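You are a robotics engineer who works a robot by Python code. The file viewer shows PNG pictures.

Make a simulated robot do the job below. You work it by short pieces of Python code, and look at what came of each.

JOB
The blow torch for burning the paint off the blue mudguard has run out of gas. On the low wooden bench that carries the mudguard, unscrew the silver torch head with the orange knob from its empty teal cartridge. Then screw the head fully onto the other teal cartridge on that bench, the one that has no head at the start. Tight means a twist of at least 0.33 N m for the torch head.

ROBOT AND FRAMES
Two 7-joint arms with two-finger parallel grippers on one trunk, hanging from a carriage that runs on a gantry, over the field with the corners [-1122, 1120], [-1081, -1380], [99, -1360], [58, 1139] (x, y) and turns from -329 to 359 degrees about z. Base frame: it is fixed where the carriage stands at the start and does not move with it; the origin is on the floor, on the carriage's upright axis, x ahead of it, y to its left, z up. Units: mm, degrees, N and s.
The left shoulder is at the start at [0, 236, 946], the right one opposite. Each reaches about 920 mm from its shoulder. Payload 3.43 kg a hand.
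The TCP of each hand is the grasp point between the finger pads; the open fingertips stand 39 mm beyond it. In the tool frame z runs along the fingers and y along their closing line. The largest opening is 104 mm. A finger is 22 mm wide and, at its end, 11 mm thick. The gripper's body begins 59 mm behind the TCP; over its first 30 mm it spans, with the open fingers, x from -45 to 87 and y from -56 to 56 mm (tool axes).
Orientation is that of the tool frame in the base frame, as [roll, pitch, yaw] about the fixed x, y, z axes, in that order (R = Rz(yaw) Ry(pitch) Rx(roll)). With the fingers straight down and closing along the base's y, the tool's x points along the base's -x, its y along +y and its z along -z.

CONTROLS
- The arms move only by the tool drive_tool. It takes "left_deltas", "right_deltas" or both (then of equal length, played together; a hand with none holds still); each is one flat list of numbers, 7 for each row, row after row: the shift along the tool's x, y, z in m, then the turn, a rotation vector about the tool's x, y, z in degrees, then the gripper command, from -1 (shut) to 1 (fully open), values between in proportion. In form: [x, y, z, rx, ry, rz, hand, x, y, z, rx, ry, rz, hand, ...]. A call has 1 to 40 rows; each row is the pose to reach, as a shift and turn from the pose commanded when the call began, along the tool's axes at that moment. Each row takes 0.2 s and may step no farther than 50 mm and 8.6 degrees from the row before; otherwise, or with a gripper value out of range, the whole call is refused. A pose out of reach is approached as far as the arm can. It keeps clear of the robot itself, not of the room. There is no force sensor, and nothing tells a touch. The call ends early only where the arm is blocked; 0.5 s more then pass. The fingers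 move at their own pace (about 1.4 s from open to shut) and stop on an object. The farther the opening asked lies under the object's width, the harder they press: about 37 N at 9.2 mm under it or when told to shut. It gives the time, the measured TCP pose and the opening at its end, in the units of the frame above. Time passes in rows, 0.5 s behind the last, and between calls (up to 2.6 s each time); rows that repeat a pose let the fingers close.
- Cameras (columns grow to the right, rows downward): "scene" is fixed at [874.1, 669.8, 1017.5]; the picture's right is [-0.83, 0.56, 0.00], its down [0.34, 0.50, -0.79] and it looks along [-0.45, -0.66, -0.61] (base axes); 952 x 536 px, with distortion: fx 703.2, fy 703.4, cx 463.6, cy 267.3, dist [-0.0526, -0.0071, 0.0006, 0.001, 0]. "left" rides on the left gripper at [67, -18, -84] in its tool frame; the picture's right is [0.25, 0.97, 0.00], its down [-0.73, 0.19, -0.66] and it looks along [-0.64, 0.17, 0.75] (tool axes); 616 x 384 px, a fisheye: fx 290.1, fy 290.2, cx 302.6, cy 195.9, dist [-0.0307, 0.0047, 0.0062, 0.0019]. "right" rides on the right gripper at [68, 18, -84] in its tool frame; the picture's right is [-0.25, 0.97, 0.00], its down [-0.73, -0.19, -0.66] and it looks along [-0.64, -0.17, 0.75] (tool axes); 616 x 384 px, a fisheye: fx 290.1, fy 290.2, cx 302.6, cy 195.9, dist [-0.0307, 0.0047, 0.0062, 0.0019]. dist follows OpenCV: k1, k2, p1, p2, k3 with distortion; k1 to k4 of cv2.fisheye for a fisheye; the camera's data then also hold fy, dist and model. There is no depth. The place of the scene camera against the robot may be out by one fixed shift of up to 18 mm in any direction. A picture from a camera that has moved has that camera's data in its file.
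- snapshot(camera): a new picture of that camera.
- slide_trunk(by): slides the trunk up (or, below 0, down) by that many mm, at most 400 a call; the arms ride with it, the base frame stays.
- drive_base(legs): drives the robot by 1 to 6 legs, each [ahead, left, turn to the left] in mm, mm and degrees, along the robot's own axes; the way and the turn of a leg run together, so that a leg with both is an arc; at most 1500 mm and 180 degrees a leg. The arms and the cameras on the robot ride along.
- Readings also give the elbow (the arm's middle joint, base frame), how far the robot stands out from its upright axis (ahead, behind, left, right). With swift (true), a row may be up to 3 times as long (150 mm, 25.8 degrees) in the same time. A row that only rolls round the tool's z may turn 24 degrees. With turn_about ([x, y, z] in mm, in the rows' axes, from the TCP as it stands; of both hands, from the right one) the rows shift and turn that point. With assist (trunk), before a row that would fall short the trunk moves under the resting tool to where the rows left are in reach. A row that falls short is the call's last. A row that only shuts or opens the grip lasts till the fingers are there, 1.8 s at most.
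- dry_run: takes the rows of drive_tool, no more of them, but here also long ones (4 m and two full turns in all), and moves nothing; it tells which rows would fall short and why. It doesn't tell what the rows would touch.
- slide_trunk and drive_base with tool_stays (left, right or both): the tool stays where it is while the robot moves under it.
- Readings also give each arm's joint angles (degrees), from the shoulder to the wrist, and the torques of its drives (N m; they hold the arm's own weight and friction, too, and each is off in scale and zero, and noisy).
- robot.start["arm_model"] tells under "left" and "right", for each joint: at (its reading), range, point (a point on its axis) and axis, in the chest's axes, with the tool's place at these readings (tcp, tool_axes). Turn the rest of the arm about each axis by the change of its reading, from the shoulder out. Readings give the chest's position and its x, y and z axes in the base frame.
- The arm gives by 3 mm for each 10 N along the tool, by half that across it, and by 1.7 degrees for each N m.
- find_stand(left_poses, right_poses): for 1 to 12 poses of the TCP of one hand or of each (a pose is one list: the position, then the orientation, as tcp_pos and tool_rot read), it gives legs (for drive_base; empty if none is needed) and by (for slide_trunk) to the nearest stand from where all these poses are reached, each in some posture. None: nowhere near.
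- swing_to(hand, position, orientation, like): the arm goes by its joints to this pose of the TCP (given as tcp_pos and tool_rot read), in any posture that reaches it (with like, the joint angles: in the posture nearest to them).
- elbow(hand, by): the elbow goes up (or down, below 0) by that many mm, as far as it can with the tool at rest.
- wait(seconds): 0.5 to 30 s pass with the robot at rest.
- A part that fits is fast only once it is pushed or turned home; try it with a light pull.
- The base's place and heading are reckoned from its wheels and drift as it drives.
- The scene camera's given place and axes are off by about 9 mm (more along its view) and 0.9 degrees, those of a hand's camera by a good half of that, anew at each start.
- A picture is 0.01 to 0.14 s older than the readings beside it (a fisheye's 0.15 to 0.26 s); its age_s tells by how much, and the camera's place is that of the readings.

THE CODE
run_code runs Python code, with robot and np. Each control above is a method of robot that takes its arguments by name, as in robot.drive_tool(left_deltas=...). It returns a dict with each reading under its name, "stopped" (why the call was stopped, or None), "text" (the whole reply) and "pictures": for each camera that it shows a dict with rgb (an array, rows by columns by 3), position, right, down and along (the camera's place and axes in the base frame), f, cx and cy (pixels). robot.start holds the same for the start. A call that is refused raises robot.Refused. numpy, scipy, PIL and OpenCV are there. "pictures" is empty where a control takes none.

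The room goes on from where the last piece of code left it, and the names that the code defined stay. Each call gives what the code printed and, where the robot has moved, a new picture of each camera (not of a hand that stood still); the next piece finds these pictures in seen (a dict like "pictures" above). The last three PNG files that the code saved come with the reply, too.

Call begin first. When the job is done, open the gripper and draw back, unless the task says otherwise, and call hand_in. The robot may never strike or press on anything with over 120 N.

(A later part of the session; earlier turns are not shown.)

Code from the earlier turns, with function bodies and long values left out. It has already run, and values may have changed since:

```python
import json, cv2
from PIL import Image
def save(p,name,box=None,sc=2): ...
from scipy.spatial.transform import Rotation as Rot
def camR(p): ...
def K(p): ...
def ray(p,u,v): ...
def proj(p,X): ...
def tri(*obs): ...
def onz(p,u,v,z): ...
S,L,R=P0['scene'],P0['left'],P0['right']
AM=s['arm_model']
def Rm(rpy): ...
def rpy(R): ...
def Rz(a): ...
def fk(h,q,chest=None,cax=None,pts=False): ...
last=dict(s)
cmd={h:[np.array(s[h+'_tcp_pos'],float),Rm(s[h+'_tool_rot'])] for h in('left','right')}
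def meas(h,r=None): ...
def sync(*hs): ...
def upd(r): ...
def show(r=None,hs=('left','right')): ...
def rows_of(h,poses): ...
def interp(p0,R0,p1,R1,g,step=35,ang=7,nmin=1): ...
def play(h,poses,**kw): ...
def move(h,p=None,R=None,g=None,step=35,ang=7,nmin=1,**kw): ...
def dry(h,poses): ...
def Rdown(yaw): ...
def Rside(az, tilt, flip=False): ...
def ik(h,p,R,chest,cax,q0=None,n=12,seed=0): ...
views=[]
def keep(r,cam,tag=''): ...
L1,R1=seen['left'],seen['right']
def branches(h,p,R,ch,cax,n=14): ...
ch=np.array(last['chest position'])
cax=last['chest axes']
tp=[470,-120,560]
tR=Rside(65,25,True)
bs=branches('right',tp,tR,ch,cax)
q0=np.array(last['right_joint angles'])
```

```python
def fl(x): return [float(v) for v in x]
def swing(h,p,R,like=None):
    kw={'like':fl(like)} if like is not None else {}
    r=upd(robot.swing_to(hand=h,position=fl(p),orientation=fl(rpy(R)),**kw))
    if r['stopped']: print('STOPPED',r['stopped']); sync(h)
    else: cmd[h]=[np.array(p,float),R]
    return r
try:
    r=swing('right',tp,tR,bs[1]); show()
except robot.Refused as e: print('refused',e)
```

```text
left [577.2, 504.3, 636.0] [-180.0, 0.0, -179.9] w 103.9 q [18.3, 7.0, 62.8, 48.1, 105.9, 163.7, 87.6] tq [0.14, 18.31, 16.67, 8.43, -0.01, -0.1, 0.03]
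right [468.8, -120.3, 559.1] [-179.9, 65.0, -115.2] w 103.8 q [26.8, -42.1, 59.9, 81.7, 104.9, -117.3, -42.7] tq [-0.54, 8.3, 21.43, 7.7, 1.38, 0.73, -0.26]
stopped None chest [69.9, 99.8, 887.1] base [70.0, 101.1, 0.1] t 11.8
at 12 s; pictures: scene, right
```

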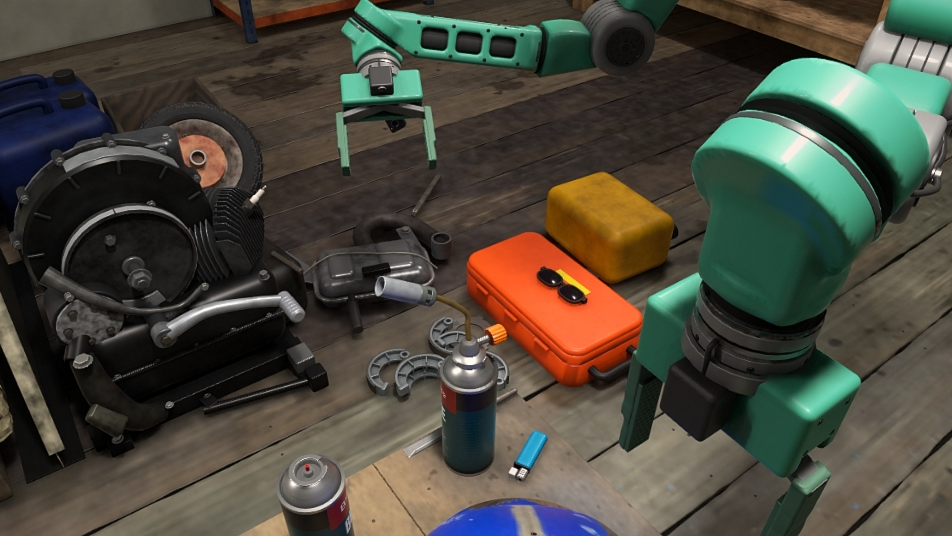

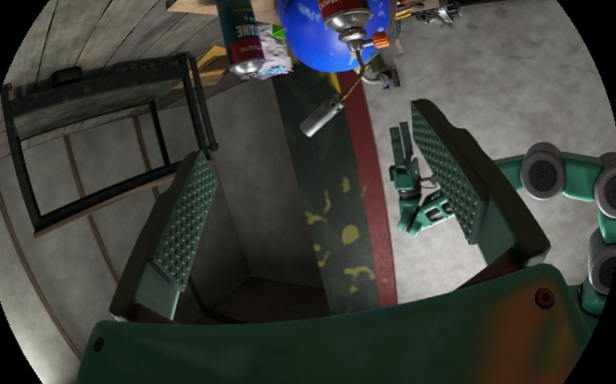

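```python
print(last['trunk travel left (down, up)'])
r=upd(robot.slide_trunk(by=-50)); sync(); print(last['trunk travel left (down, up)'])
def snap(cam,tag=''):
    r=robot.snapshot(camera=cam); p=dict(r['pictures'][cam]); p['cam']=cam; p['tag']=tag
    if cam!='scene': p['tcp']=meas(cam, r if cam+'_tcp_pos' in r else None)
    views.append(p); return len(views)-1
def saveV(i,name,box=None,sc=3,rot=False):
    im=Image.fromarray(views[i]['rgb'])
    if box: im=im.crop(box)
    im=im.resize((int(im.width*sc),int(im.height*sc)),Image.LANCZOS)
    if rot: im=im.rotate(180)
    im.save(name)
move('right',[500,40,470],Rside(68,25,True)); show(hs=('right',))
i0=snap('right','side1'); saveV(i0,'a.png',(150,0,500,280),4)
print(i0,views[i0]['position'])
```

```text
[-59.0, 581.0]
[-9.0, 631.0]
right [497.2, 40.4, 470.7] [179.7, 64.8, -112.3] w 103.8 q [0.7, -38.4, 52.8, 80.7, 87.1, -86.9, -50.3] tq [-0.18, 7.86, 21.5, 8.32, 1.32, 0.62, -0.28]
stopped None chest [70.4, 100.0, 838.6] base [70.0, 101.1, 0.1] t 14.5
0 [441.8 -51.6 444.5]
at 15 s; pictures: scene, right, left, a.png
```

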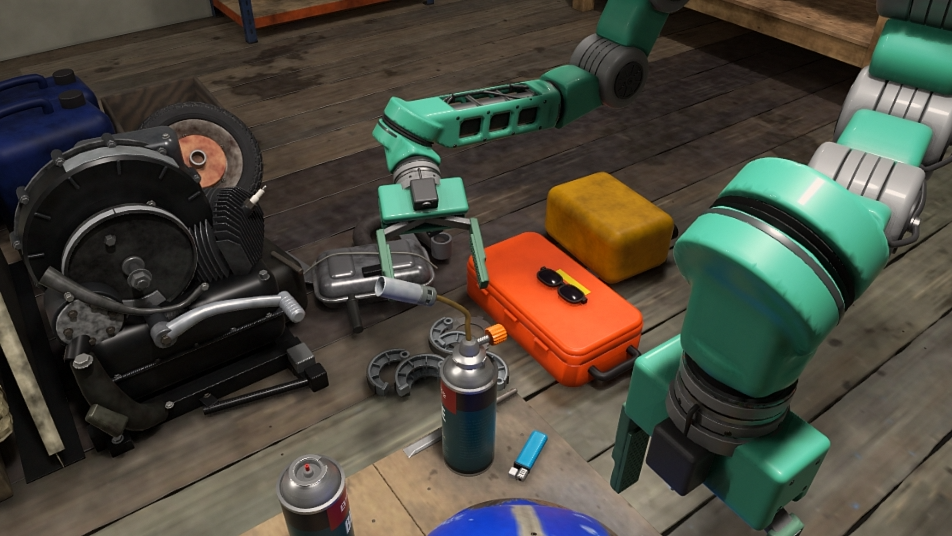

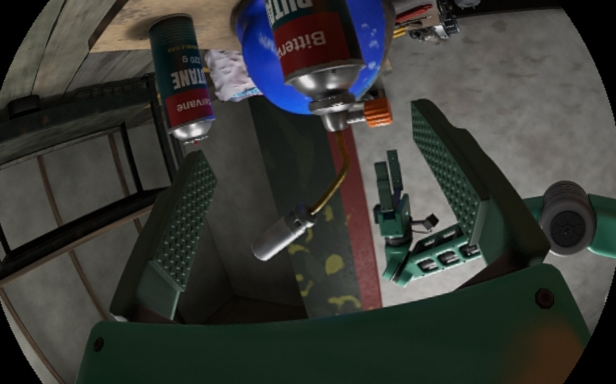

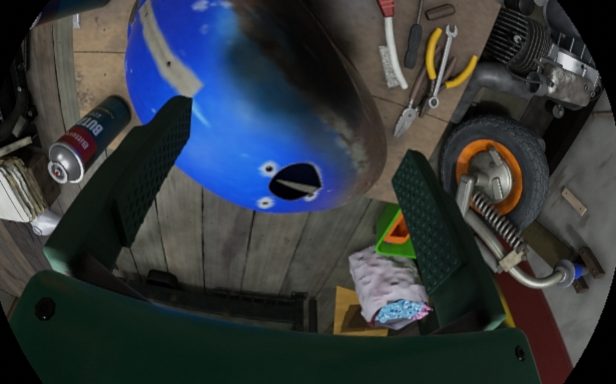

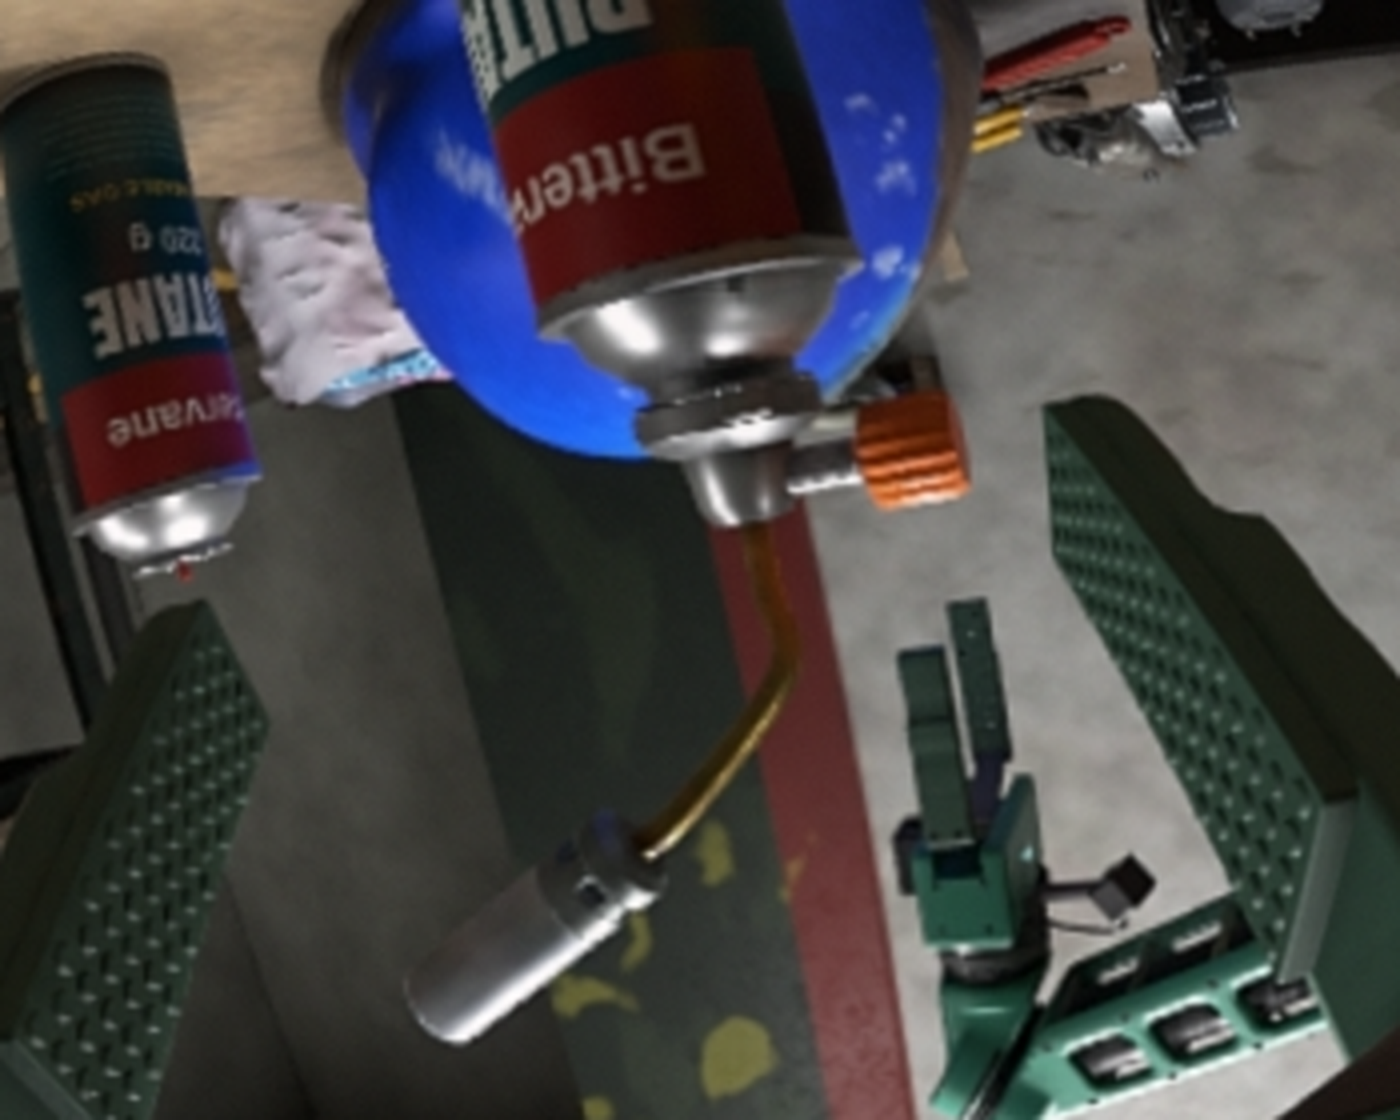

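```python
from PIL import ImageDraw
def plane(p,o,u,v,ur,vr,res=5,grid=10,name=None,gain=1.0):
    if isinstance(p,int): p=views[p]
    o,u,v=map(lambda a:np.array(a,float),(o,u,v))
    us=np.arange(ur[0],ur[1],1/res); vs=np.arange(vr[1],vr[0],-1/res)
    U,V=np.meshgrid(us,vs); X=o+U.reshape(-1,1)*u+V.reshape(-1,1)*v
    if p['model']=='fisheye': uv=proj(p,X)
    else:
        c=(X-p['position'])@camR(p).T; x=c[:,0]/c[:,2]; y=c[:,1]/c[:,2]; r2=x*x+y*y; k=p['dist']; f=1+k[0]*r2+k[1]*r2*r2
        uv=np.stack([p['cx']+p['f']*(x*f+2*k[2]*x*y+k[3]*(r2+2*x*x)),p['cy']+p['fy']*(y*f+k[2]*(r2+2*y*y)+2*k[3]*x*y)],1)
    im=cv2.remap(p['rgb'],uv[:,0].reshape(U.shape).astype('f'),uv[:,1].reshape(U.shape).astype('f'),cv2.INTER_CUBIC)
    if gain!=1: im=(255*(im/255.)**(1/gain)).astype('uint8')
    im=Image.fromarray(im); d=ImageDraw.Draw(im,'RGBA')
    if grid:
        for a in np.arange(np.ceil(ur[0]/grid)*grid,ur[1],grid):
            x=(a-ur[0])*res; d.line([x,0,x,im.height],fill=(0,255,255,70)); d.text((x+2,2),'%g'%a,fill=(255,255,0,255))
        for a in np.arange(np.ceil(vr[0]/grid)*grid,vr[1],grid):
            y=(vr[1]-a)*res; d.line([0,y,im.width,y],fill=(0,255,255,70)); d.text((2,y+1),'%g'%a,fill=(255,255,0,255))
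    if name: im.save(name)
    return im
def side(i,c,ur=(-60,120),vr=(380,580),res=5,**kw):
    p=views[i] if isinstance(i,int) else i
    d=np.array([c[0],c[1],0])-np.r_[p['position'][:2],0]; d/=np.linalg.norm(d); u=np.array([d[1],-d[0],0])
    return plane(p,[c[0],c[1],0],u,[0,0,1],ur,vr,res,**kw)
def hcat(ims,name):
    W=sum(i.width for i in ims)+6*(len(ims)-1);H=max(i.height for i in ims); o=Image.new('RGB',(W,H)); x=0
    for i in ims: o.paste(i,(x,0)); x+=i.width+6
    o.save(name)
move('right',[508,80,462],Rside(68,25,True)); i1=snap('right','side2')
move('right',[500,40,470],Rside(68,25,True))
move('right',[560,50,465],Rside(92,25,True)); i2=snap('right','side3'); show(hs=('right',))
move('right',[480,30,470],Rside(60,25,True))
move('right',[440,95,465],Rside(35,25,True)); i3=snap('right','side4'); show(hs=('right',))
A0=[532,167]
side(i1,A0,name='a.png',gain=1.4)
hcat([side(i,A0,(-60,60),(380,500),5,gain=1.4) for i in (i2,i3)],'b.png')
```

```text
right [557.8, 50.5, 464.7] [-179.5, 64.9, -87.3] w 103.8 q [1.0, -6.0, 47.0, 50.8, 102.9, -114.5, -52.0] tq [-0.28, 16.16, 24.53, 7.75, 1.41, 0.61, -0.27]
stopped None chest [70.7, 99.9, 838.6] base [70.1, 101.1, 0.1] t 17.7
right [440.2, 93.2, 462.7] [-179.5, 64.8, -144.6] w 103.8 q [-29.3, -61.1, 50.1, 102.0, 19.4, -31.0, -5.1] tq [0.15, 2.94, 17.22, 8.64, 0.41, 0.83, -0.36]
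stopped None chest [70.7, 100.0, 828.6] base [70.0, 101.1, 0.1] t 21.0
at 21 s; pictures: scene, right, a.png, b.png
```

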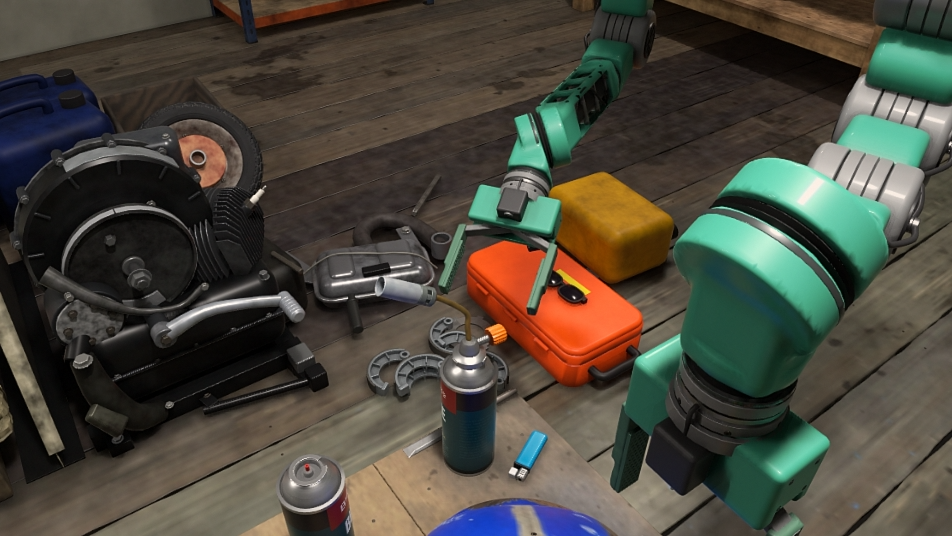

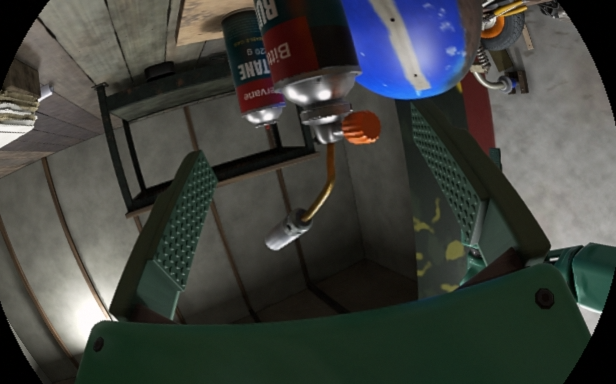

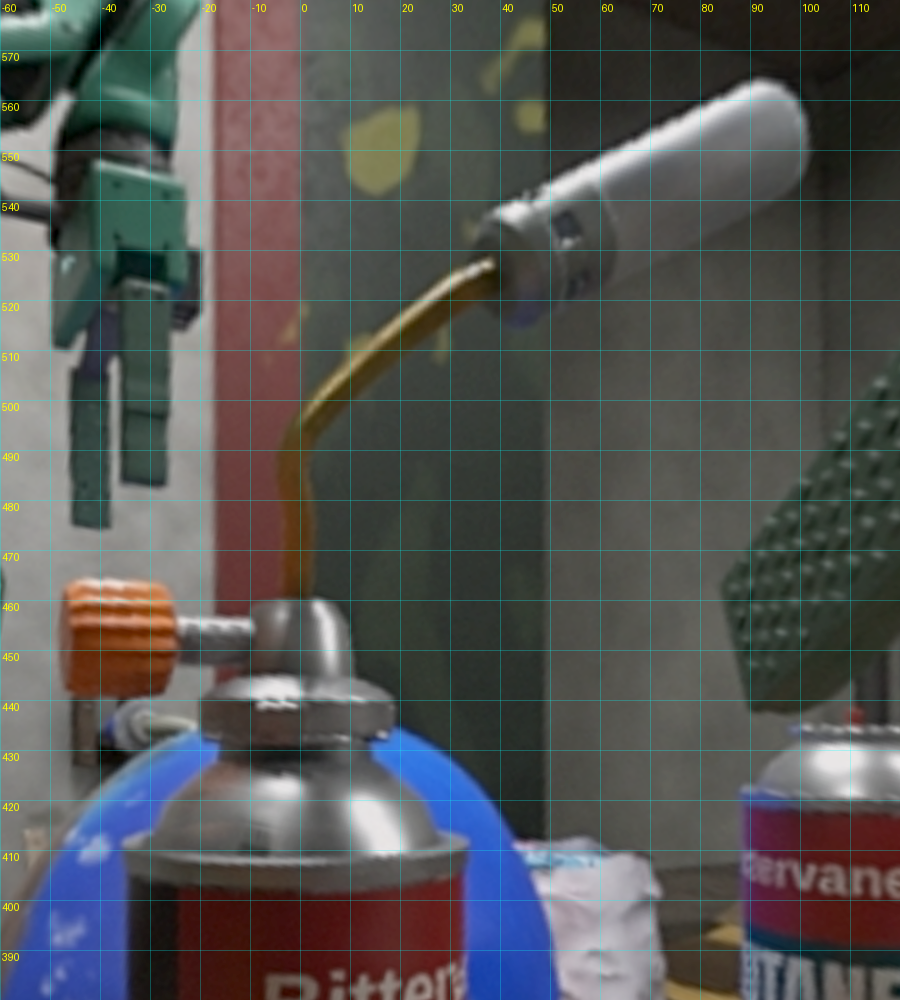

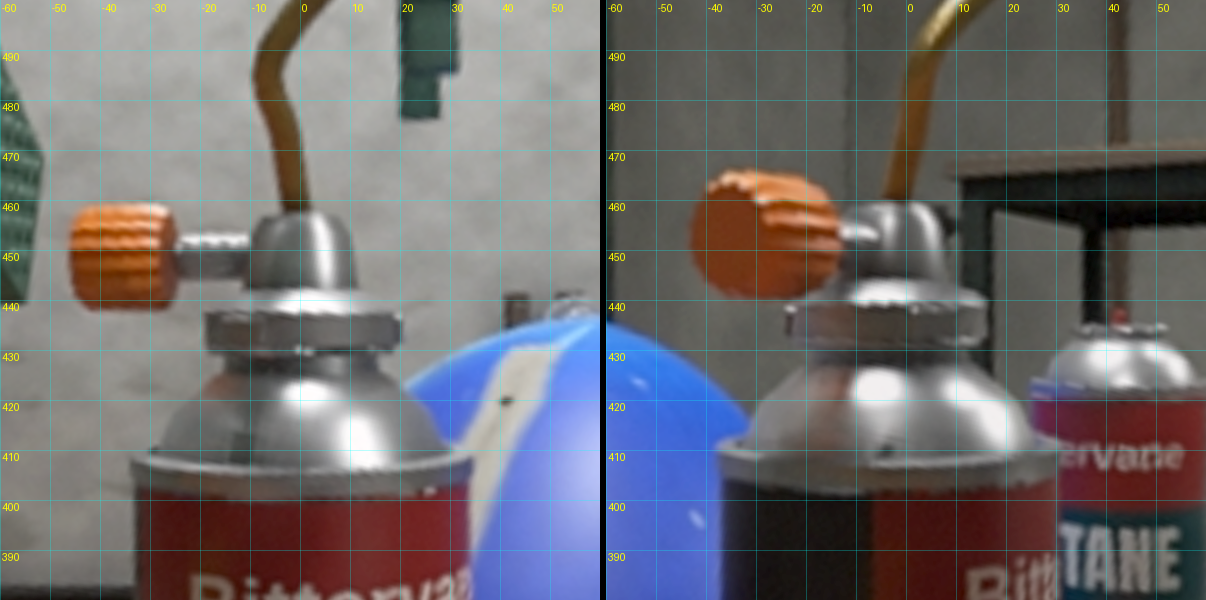

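```python
move('right',[450,-70,480],Rside(62,25,True)); show()
for by in (170,200):
    ch=np.array([70,by,827.]); cax=np.eye(3)
    print('base y',by)
    for az,tilt,p in ((70,12,[532,167,350]),(60,12,[680,180,350]),(45,15,[753,205,355]),(40,15,[753,205,355]),(40,15,[753,205,370])):
        print(' R',az,tilt,p,branches('right',p,Rside(az,tilt,True),ch,cax,8))
    for p in ([532,167,470],[532,167,620],[680,180,470],[680,180,620]):
        print(' L',p,branches('left',p,Rdown(0),ch,cax,8))
```

```text
left [576.1, 504.1, 585.7] [-180.0, 0.0, -179.9] w 103.9 q [18.3, 6.9, 67.0, 44.4, 104.7, 165.0, 86.4] tq [0.15, 18.32, 16.53, 8.36, 0.02, -0.09, 0.03]
right [450.5, -70.3, 477.3] [179.9, 64.9, -117.8] w 103.8 q [20.3, -42.0, 42.7, 99.0, 97.6, -105.9, -44.5] tq [-0.58, 6.05, 18.3, 7.78, 1.36, 0.69, -0.29]
stopped None chest [69.2, 100.3, 824.5] base [70.0, 101.1, 0.1] t 23.3
base y 170
 R 70 12 [532, 167, 350] [array([  -5.2,  -20.2,   43.8,   49.1, -115.4,   73.8,   56. ])]
 R 60 12 [680, 180, 350] [array([  -7.3,   18. ,   13.5,   39.1, -106. ,   59.8,   58.6])]
 R 45 15 [753, 205, 355] [array([-13.1,  71.5, -25.9,   2.5, -66.9,  44.7,  27.7])]
 R 40 15 [753, 205, 355] [array([-14.7,  28.1,  28.8,   3.8, -72. ,  31.7,  46.1])]
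 R 40 15 [753, 205, 370] [array([-14.7,  22.9,  17.3,  31.5, -93.3,  28.3,  71.6])]
 L [532, 167, 470] [array([-27.3,  27.1,  -5.6,  95.6, 109.4, 160. , 136.8]), array([ -27.3,   36.9,  -24.9,  104.9,   70.3, -159.7,   97.6])]
 L [532, 167, 620] [array([ -27.3,    2. ,   84.1,   31.8,   73.4, -163. ,  100.7])]
 L [680, 180, 470] [array([-20.3,  50.8,  -0.6,  50.7, 135.6, 125.9, 155.9]), array([ -20.3,   54.8,   -9.3,   55.8,   44.8, -126.5,   65.1])]
 L [680, 180, 620] [array([ -20.3,   49.2,   51. ,    2.7,   46.5, -129.1,   66.8])]
base y 200
 R 70 12 [532, 167, 350] [array([  -0.9,  -14.6,   28.2,   62.3, -119.9,   79.4,   57.1])]
 R 60 12 [680, 180, 350] [array([  -3.9,   14.4,   22.9,   31.7, -107.1,   63.6,   55.4])]
 R 45 15 [753, 205, 355] [array([-10. ,  28.8,  26.3,   6.3, -85.2,  40.7,  50.8])]
 R 40 15 [753, 205, 355] [array([-11.6,  23. ,  31.3,   8.8, -80.1,  33.6,  52.5])]
 R 40 15 [753, 205, 370] [array([-11.6,  20.4,  18.3,  34.2, -97.6,  31.7,  73.4])]
 L [532, 167, 470] [array([-30.2,  29.1,  -4.9,  91.6, 112.7, 156.4, 142.9]), array([ -30.2,   38.1,  -22.6,  100.3,   67.2, -156.2,   97.4])]
 L [532, 167, 620] [array([ -30.2,    7.2,   78.1,   32.8,   74.1, -163.8,  104.3])]
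 L [680, 180, 470] [array([ -22.8,   59.4,  -12. ,   51.6,   42.5, -122.8,   65.3])]
 L [680, 180, 620] [array([ -22.8,   52.1,   34.7,   20.8,   52.1, -137.5,   74.9])]
at 23 s; pictures: scene, right
```

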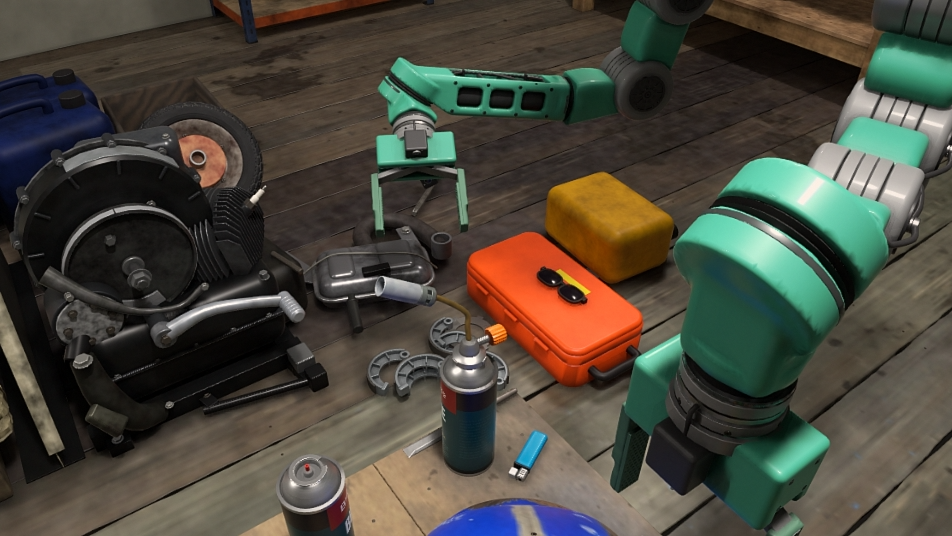

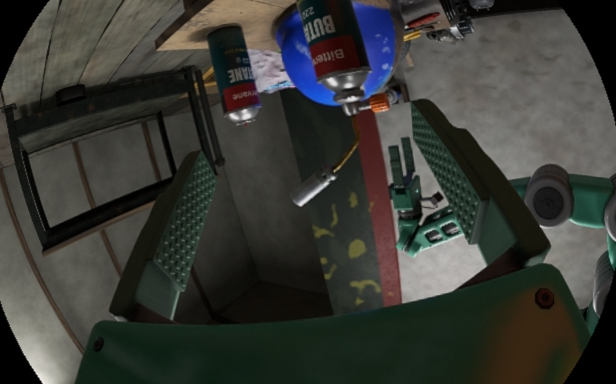

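```python
r=upd(robot.drive_base(legs=[[0,90,0]])); sync(); show()
ch=np.array(last['chest position']); cax=last['chest axes']
q0=np.array(last['right_joint angles'])
for az,tilt,p in ((70,12,[532,167,350]),(60,12,[680,180,350]),(40,15,[753,205,360])):
    print(ik('right',np.array(p),Rside(az,tilt,True),ch,cax,q0=np.array([0,0,20,60,100,-70,-80.]),n=1))
ps=interp(*cmd['left'],[560,400,620],Rdown(-10),1)+interp([560,400,620],Rdown(-10),[532,167,625],Rdown(-22),1)
print(dry('left',ps))
```

```text
left [576.3, 591.6, 582.7] [-179.9, 0.0, -179.9] w 103.9 q [18.3, 7.0, 66.1, 45.1, 105.1, 164.7, 86.8] tq [-0.02, 18.11, 16.71, 8.66, -0.13, -0.18, 0.06]
right [450.5, 14.3, 475.4] [179.9, 64.9, -117.7] w 103.8 q [20.4, -41.9, 42.5, 98.7, 97.6, -105.9, -44.8] tq [0.12, 5.66, 18.37, 7.77, 1.56, 0.52, -0.28]
stopped None chest [69.8, 187.3, 824.9] base [73.7, 185.6, -0.2] t 25.1
[array([ -2.6, -11.4,  20.5,  68.3, 104.2, -77.3, -76.6])]
[]
[array([-12.9,  26.6,   4.7,  41.6,  98.4, -30.2, -90.6])]
every row is in reach
at 25 s; pictures: scene, right, left
```

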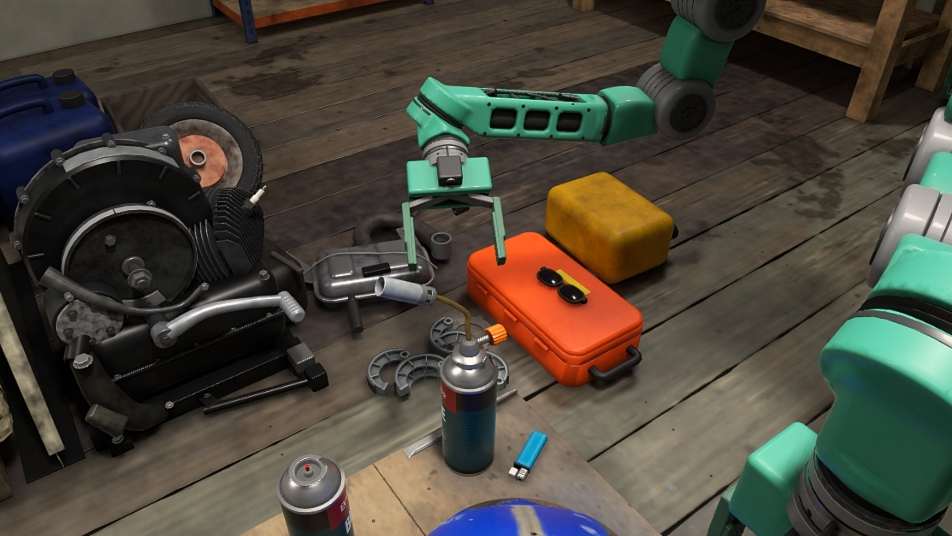

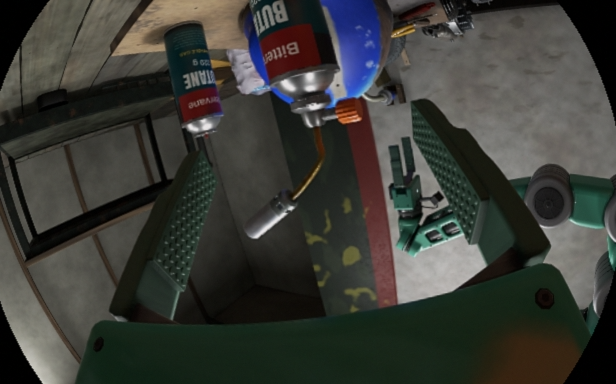

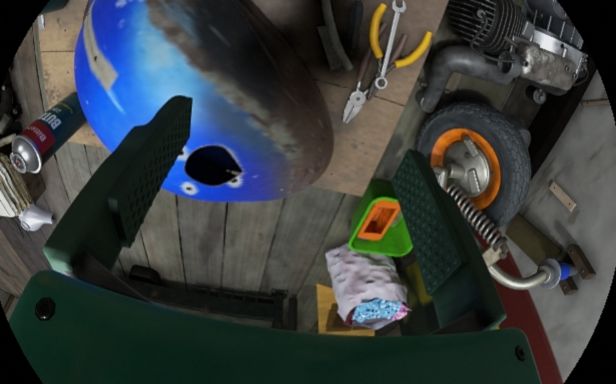

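```python
play('left',ps); 
move('right',[490,50,520],Rside(68,25,True)); show()
ia=snap('right','Lopen'); la=snap('left','above open')
def gw(w): return w/104*2-1
move('left',g=gw(39),nmin=2); show(hs=('left',))
ib=snap('right','L39'); lb=snap('left','above 39')
c=meas('left')[0]
hcat([side(i,c,(-70,110),(500,730),4,gain=1.4) for i in (ia,ib)],'a.png')
saveV(lb,'b.png',None,2)
```

```text
left [533.6, 167.3, 622.9] [180.0, 0.0, 157.9] w 103.9 q [-29.2, 5.2, 83.1, 28.5, 109.7, 159.6, 116.8] tq [0.15, 18.05, 16.65, 8.48, -0.02, -0.09, 0.01]
right [490.2, 53.5, 521.0] [179.9, 64.8, -112.2] w 103.8 q [13.0, -31.9, 43.7, 94.9, 98.0, -108.1, -36.4] tq [-0.24, 8.96, 20.32, 7.68, 1.43, 0.68, -0.3]
stopped None chest [69.9, 187.2, 828.8] base [73.7, 185.9, -0.2] t 29.9
left [534.1, 167.9, 625.2] [180.0, 0.0, 157.9] w 39.2 q [-29.2, 5.4, 83.5, 28.1, 109.4, 159.8, 116.5] tq [0.05, 18.17, 16.54, 8.11, -0.08, -0.02, -0.01]
stopped None chest [69.8, 187.3, 828.8] base [73.7, 185.9, -0.2] t 32.1
at 32 s; pictures: scene, right, left, a.png, b.png
```

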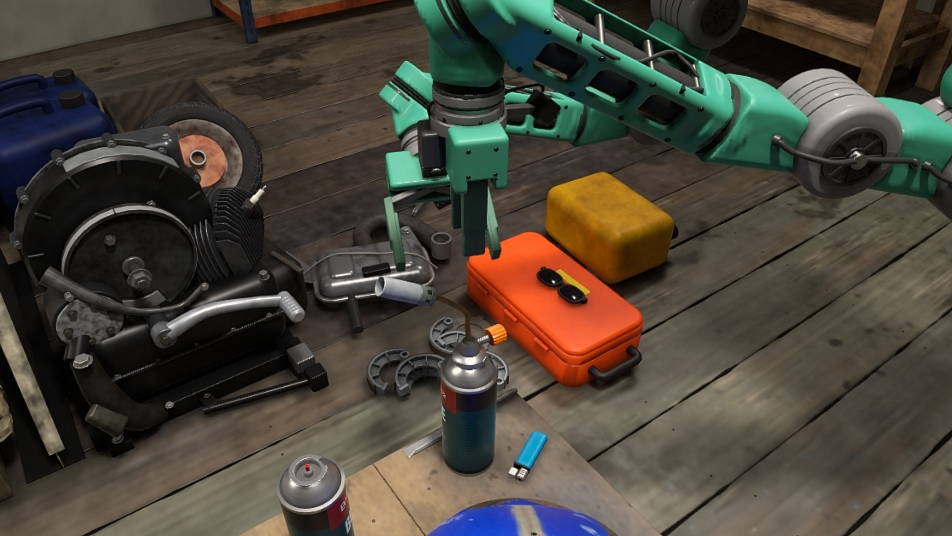

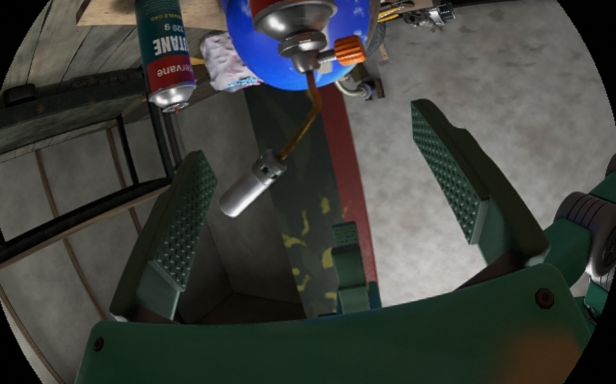

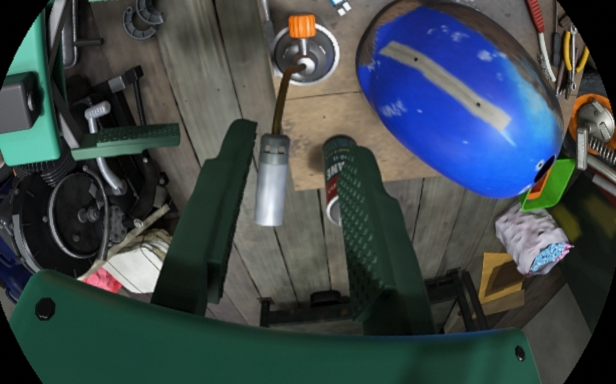

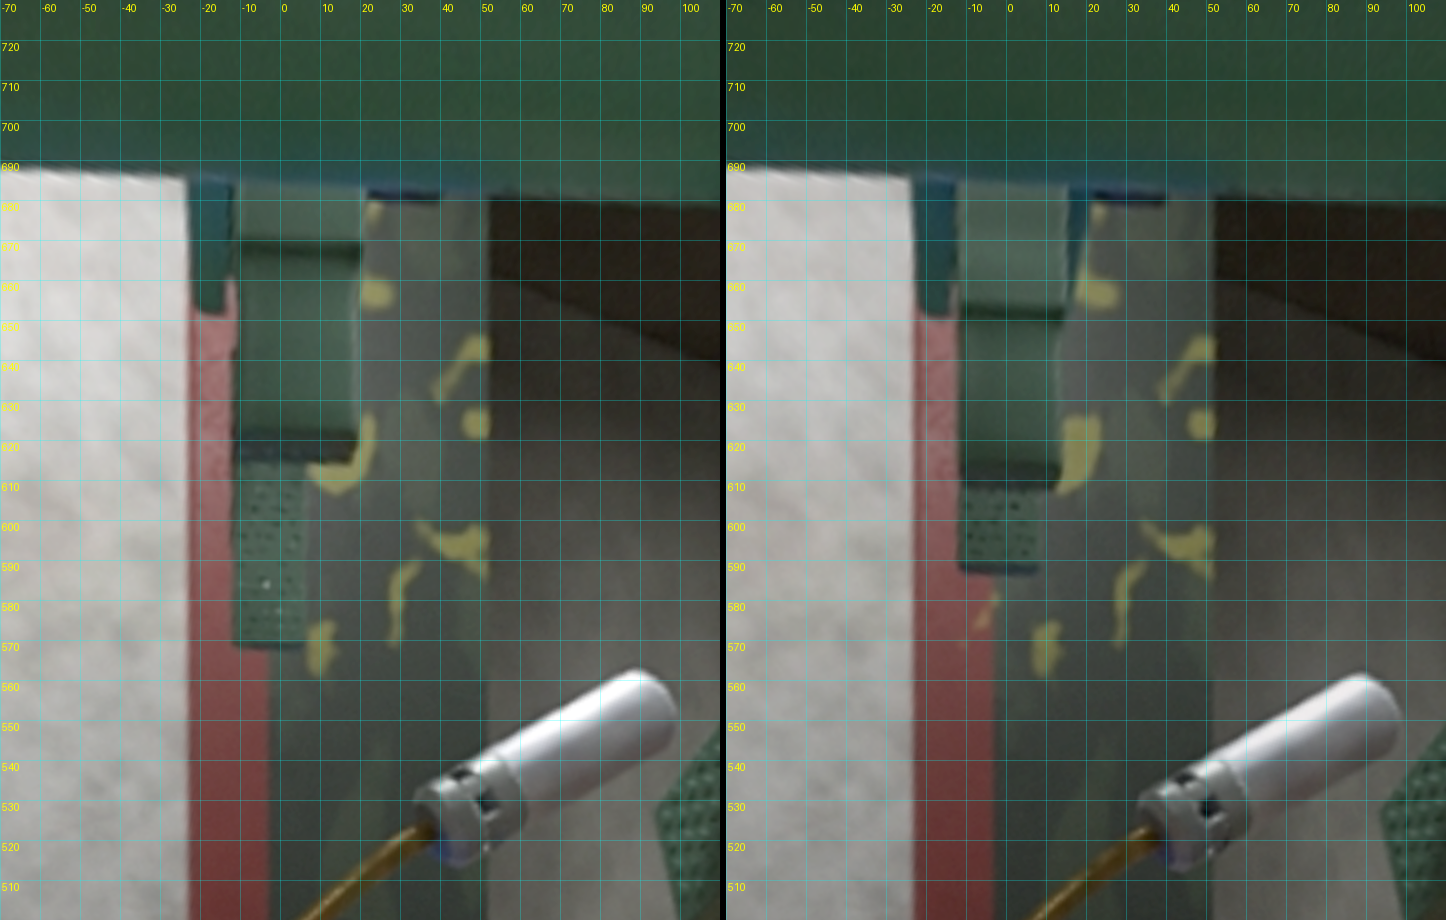

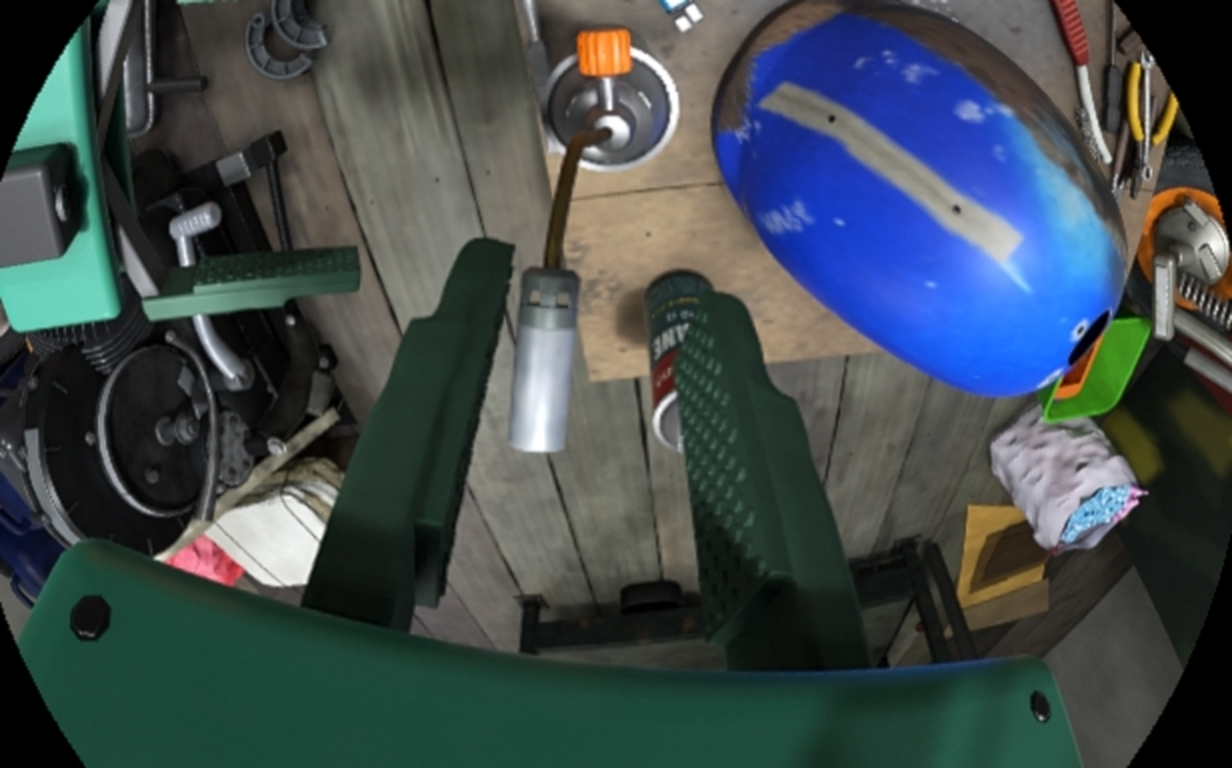

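```python
move('left',g=1,nmin=2)
tv=[]
for yaw in (-22,-112,-202,-292):
    cur=rpy(cmd['left'][1])[2]
    move('left',[532,167,620],Rdown(yaw),ang=20 if tv else 7)
    tv.append(snap('left','top%d'%yaw)); print(meas('left')[0],last['left_joint angles'])
hcat([plane(i,[532,167,410],[1,0,0],[0,1,0],(-50,50),(-50,50),3.6) for i in tv],'a.png')
hcat([plane(i,[532,167,452],[1,0,0],[0,1,0],(-55,45),(-50,50),3.6) for i in tv],'b.png')
```

```text
[533.1 167.9 620.2] [-29.2, 5.0, 82.6, 29.2, 109.8, 159.4, 117.0]
[532.4 169.9 619.1] [-29.0, 4.3, 90.6, 19.3, 116.9, 151.6, 33.7]
[533.8 168.9 620.1] [-29.0, 4.7, 89.5, 20.3, 115.7, 152.8, -57.6]
[533.5 168.6 619.7] [-29.0, 4.3, 91.0, 18.7, 117.3, 150.9, -145.8]
at 39 s; pictures: scene, left, a.png, b.png
```

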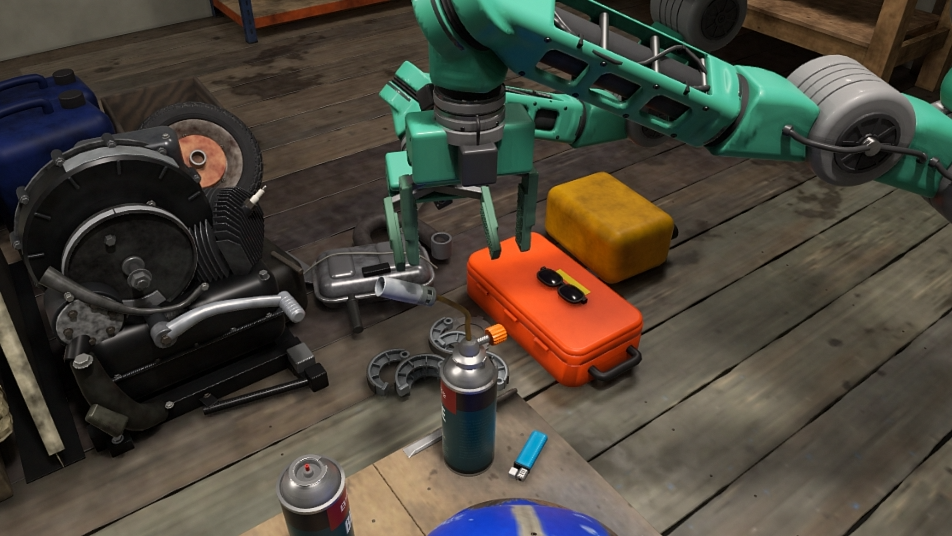

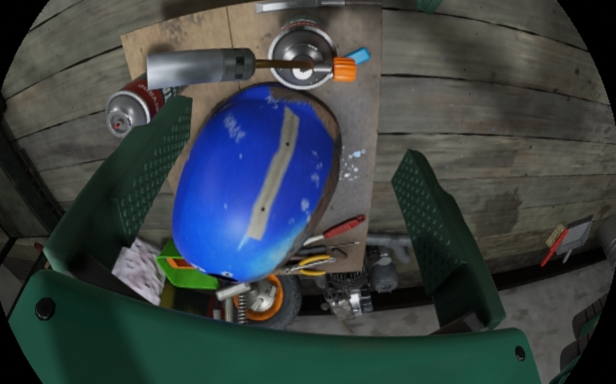

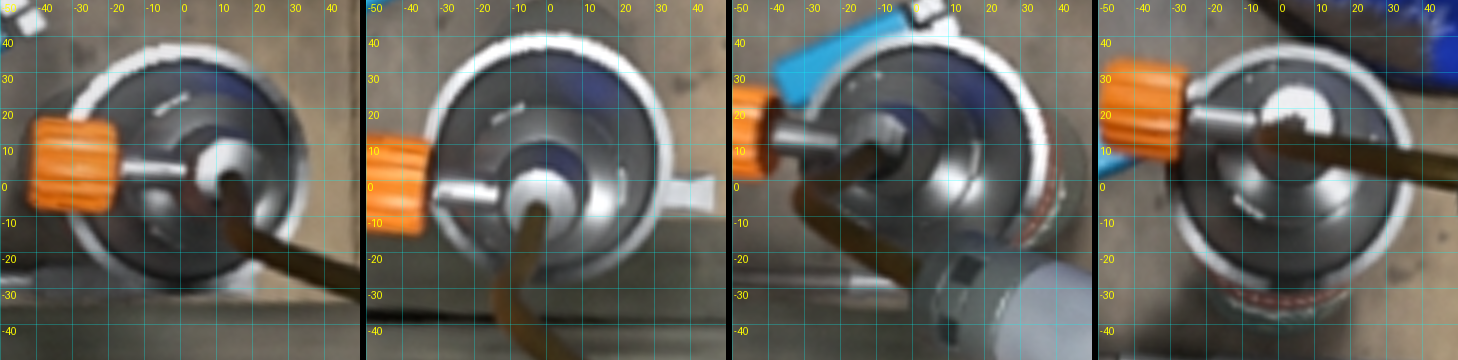

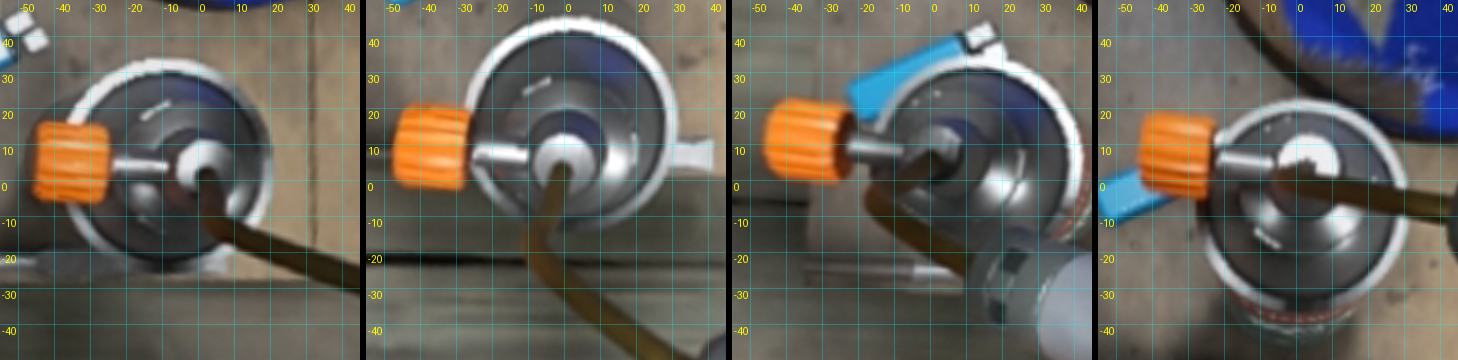

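```python
A=np.array([533.8,172.0])
def hold(c,az,z=360,tilt=12,off=5):
    R=Rside(az,tilt,True); return np.array([c[0],c[1],z])-off*R[:,2],R
move('left',[532,167,620],Rdown(-150),ang=20); move('left',[520,200,620],Rdown(-5),ang=7)
p,Rr=hold(A,68,off=110)
ps=interp(*cmd['right'],p+[0,0,60],Rr,1)+interp(p+[0,0,60],Rr,p,Rr,1)
print(dry('right',ps+interp(p,Rr,*hold(A,68),1)))
play('right',ps); show()
ih=snap('right','front'); side(ih,A,(-70,70),(300,500),4,gain=1.5,name='a.png')
```

```text
every row is in reach
left [521.3, 201.2, 620.9] [179.9, -0.1, 175.0] w 103.8 q [-26.4, -3.9, 86.7, 35.2, 104.9, 164.8, 126.1] tq [0.1, 16.64, 16.59, 8.25, -0.04, -0.1, 0.01]
right [491.5, 75.9, 381.9] [179.1, 78.0, -112.6] w 103.8 q [11.7, -22.4, 25.9, 76.8, 107.7, -93.3, -69.4] tq [-0.36, 9.02, 18.31, 7.31, 1.6, 0.31, -0.37]
stopped None chest [70.1, 189.4, 834.6] base [73.7, 185.9, -0.2] t 48.5
at 48 s; pictures: scene, right, left, a.png
```

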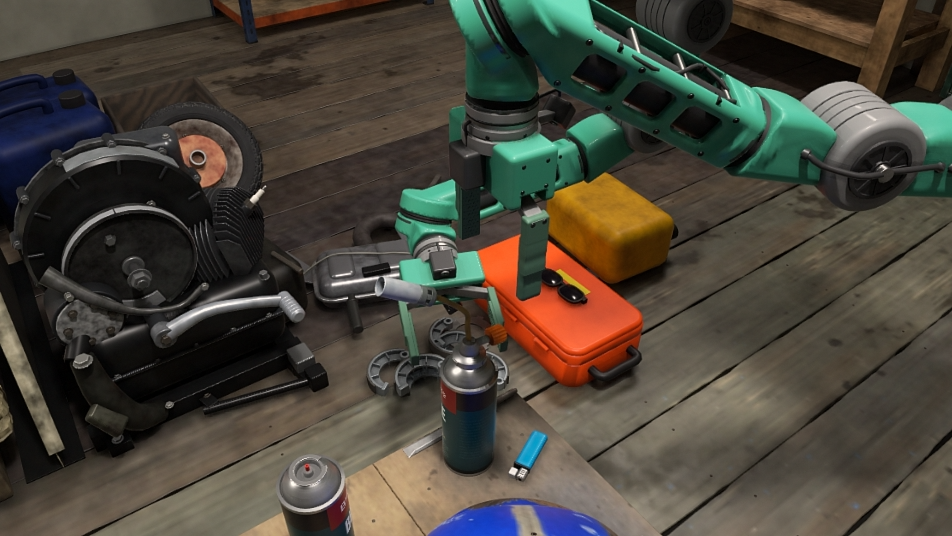

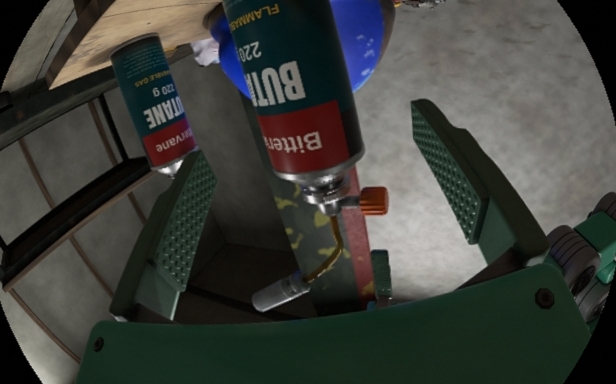

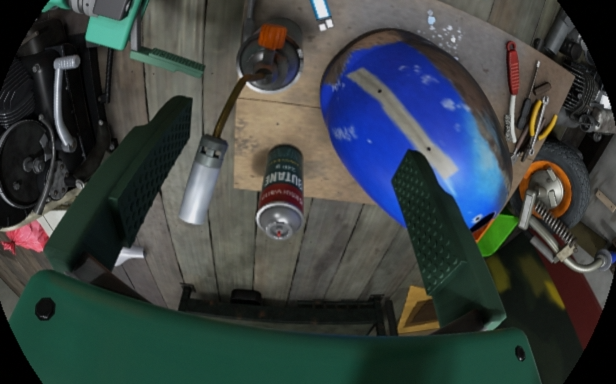

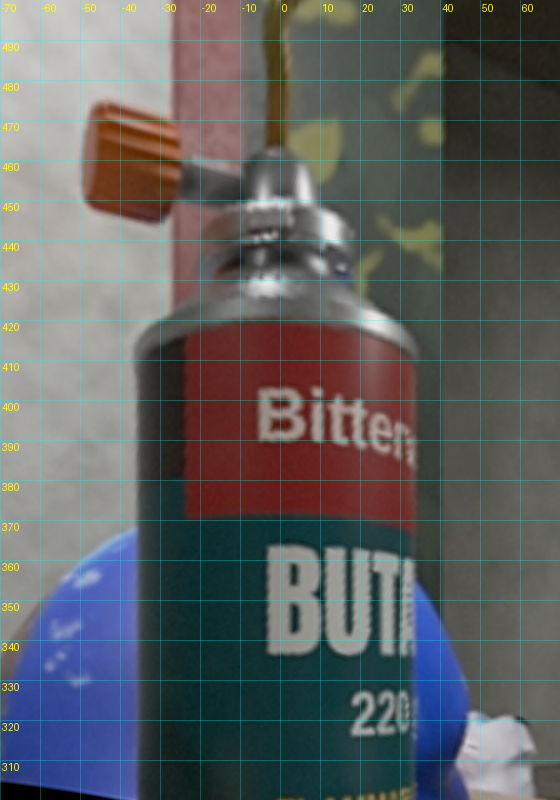

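```python
def settle(h,n=1):
    p,Rr=cmd[h][0].copy(),cmd[h][1].copy()
    for _ in range(n):
        sync(h); r=move(h,p,Rr)
    m=meas(h); return m[0]-p, Rot.from_matrix(m[1]@Rr.T).as_rotvec(degrees=True)
def err(h):
    m=meas(h); return m[0]-cmd[h][0], Rot.from_matrix(m[1]@cmd[h][1].T).as_rotvec(degrees=True)
print(settle('right'))
move('right',*hold(A,68),step=20); print(err('right'))
def arc(c,a0,a1,g,d=4,**kw):
    n=max(1,int(np.ceil(abs(a1-a0)/d)))
    return [(*hold(c,a,**kw),g) for a in np.linspace(a0,a1,n+1)[1:]]
print(dry('right',arc(A,68,100,1,d=8)+arc(A,100,35,1,d=8)))
ov=[snap('right','orb68')]; az=68
for a in (85,100,70,40):
    play('right',arc(A,az,a,1)); az=a; ov.append(snap('right','orb%d'%a)); print(a,err('right'),last['right_joint angles'],last['chest position'])
hcat([side(i,A,(-48,48),(300,440),3,gain=1.6) for i in ov],'a.png')
```

```text
(array([1.3, 0.2, 1.1]), array([-0.1, -0.3, -0.3]))
(array([1.6, 0.9, 0.5]), array([-0.1, -0.3, -0.3]))
every row is in reach
85 (array([ 2. , -0.1,  0.9]), array([-0. , -0.3,  0. ])) [-0.6, -0.1, 19.9, 56.3, 109.6, -97.9, -72.9] [70.1, 189.4, 834.6]
100 (array([1.6, 0. , 1.6]), array([ 0.2, -0.1, -0.4])) [-0.8, 14.3, 15.7, 42.4, 114.7, -116.0, -70.6] [70.1, 189.4, 834.6]
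70 (array([ 1.4, -0.2,  2.1]), array([-0.1, -0.2, -0.3])) [-2.4, -12.2, 22.2, 67.8, 104.0, -77.4, -76.4] [70.0, 189.3, 834.6]
40 (array([ 2.2, -1.4,  0.9]), array([-0.1,  0. , -0.2])) [-15.0, -26.8, 22.4, 81.7, 95.8, -28.0, -87.0] [70.2, 189.4, 834.6]
at 58 s; pictures: scene, right, a.png
```

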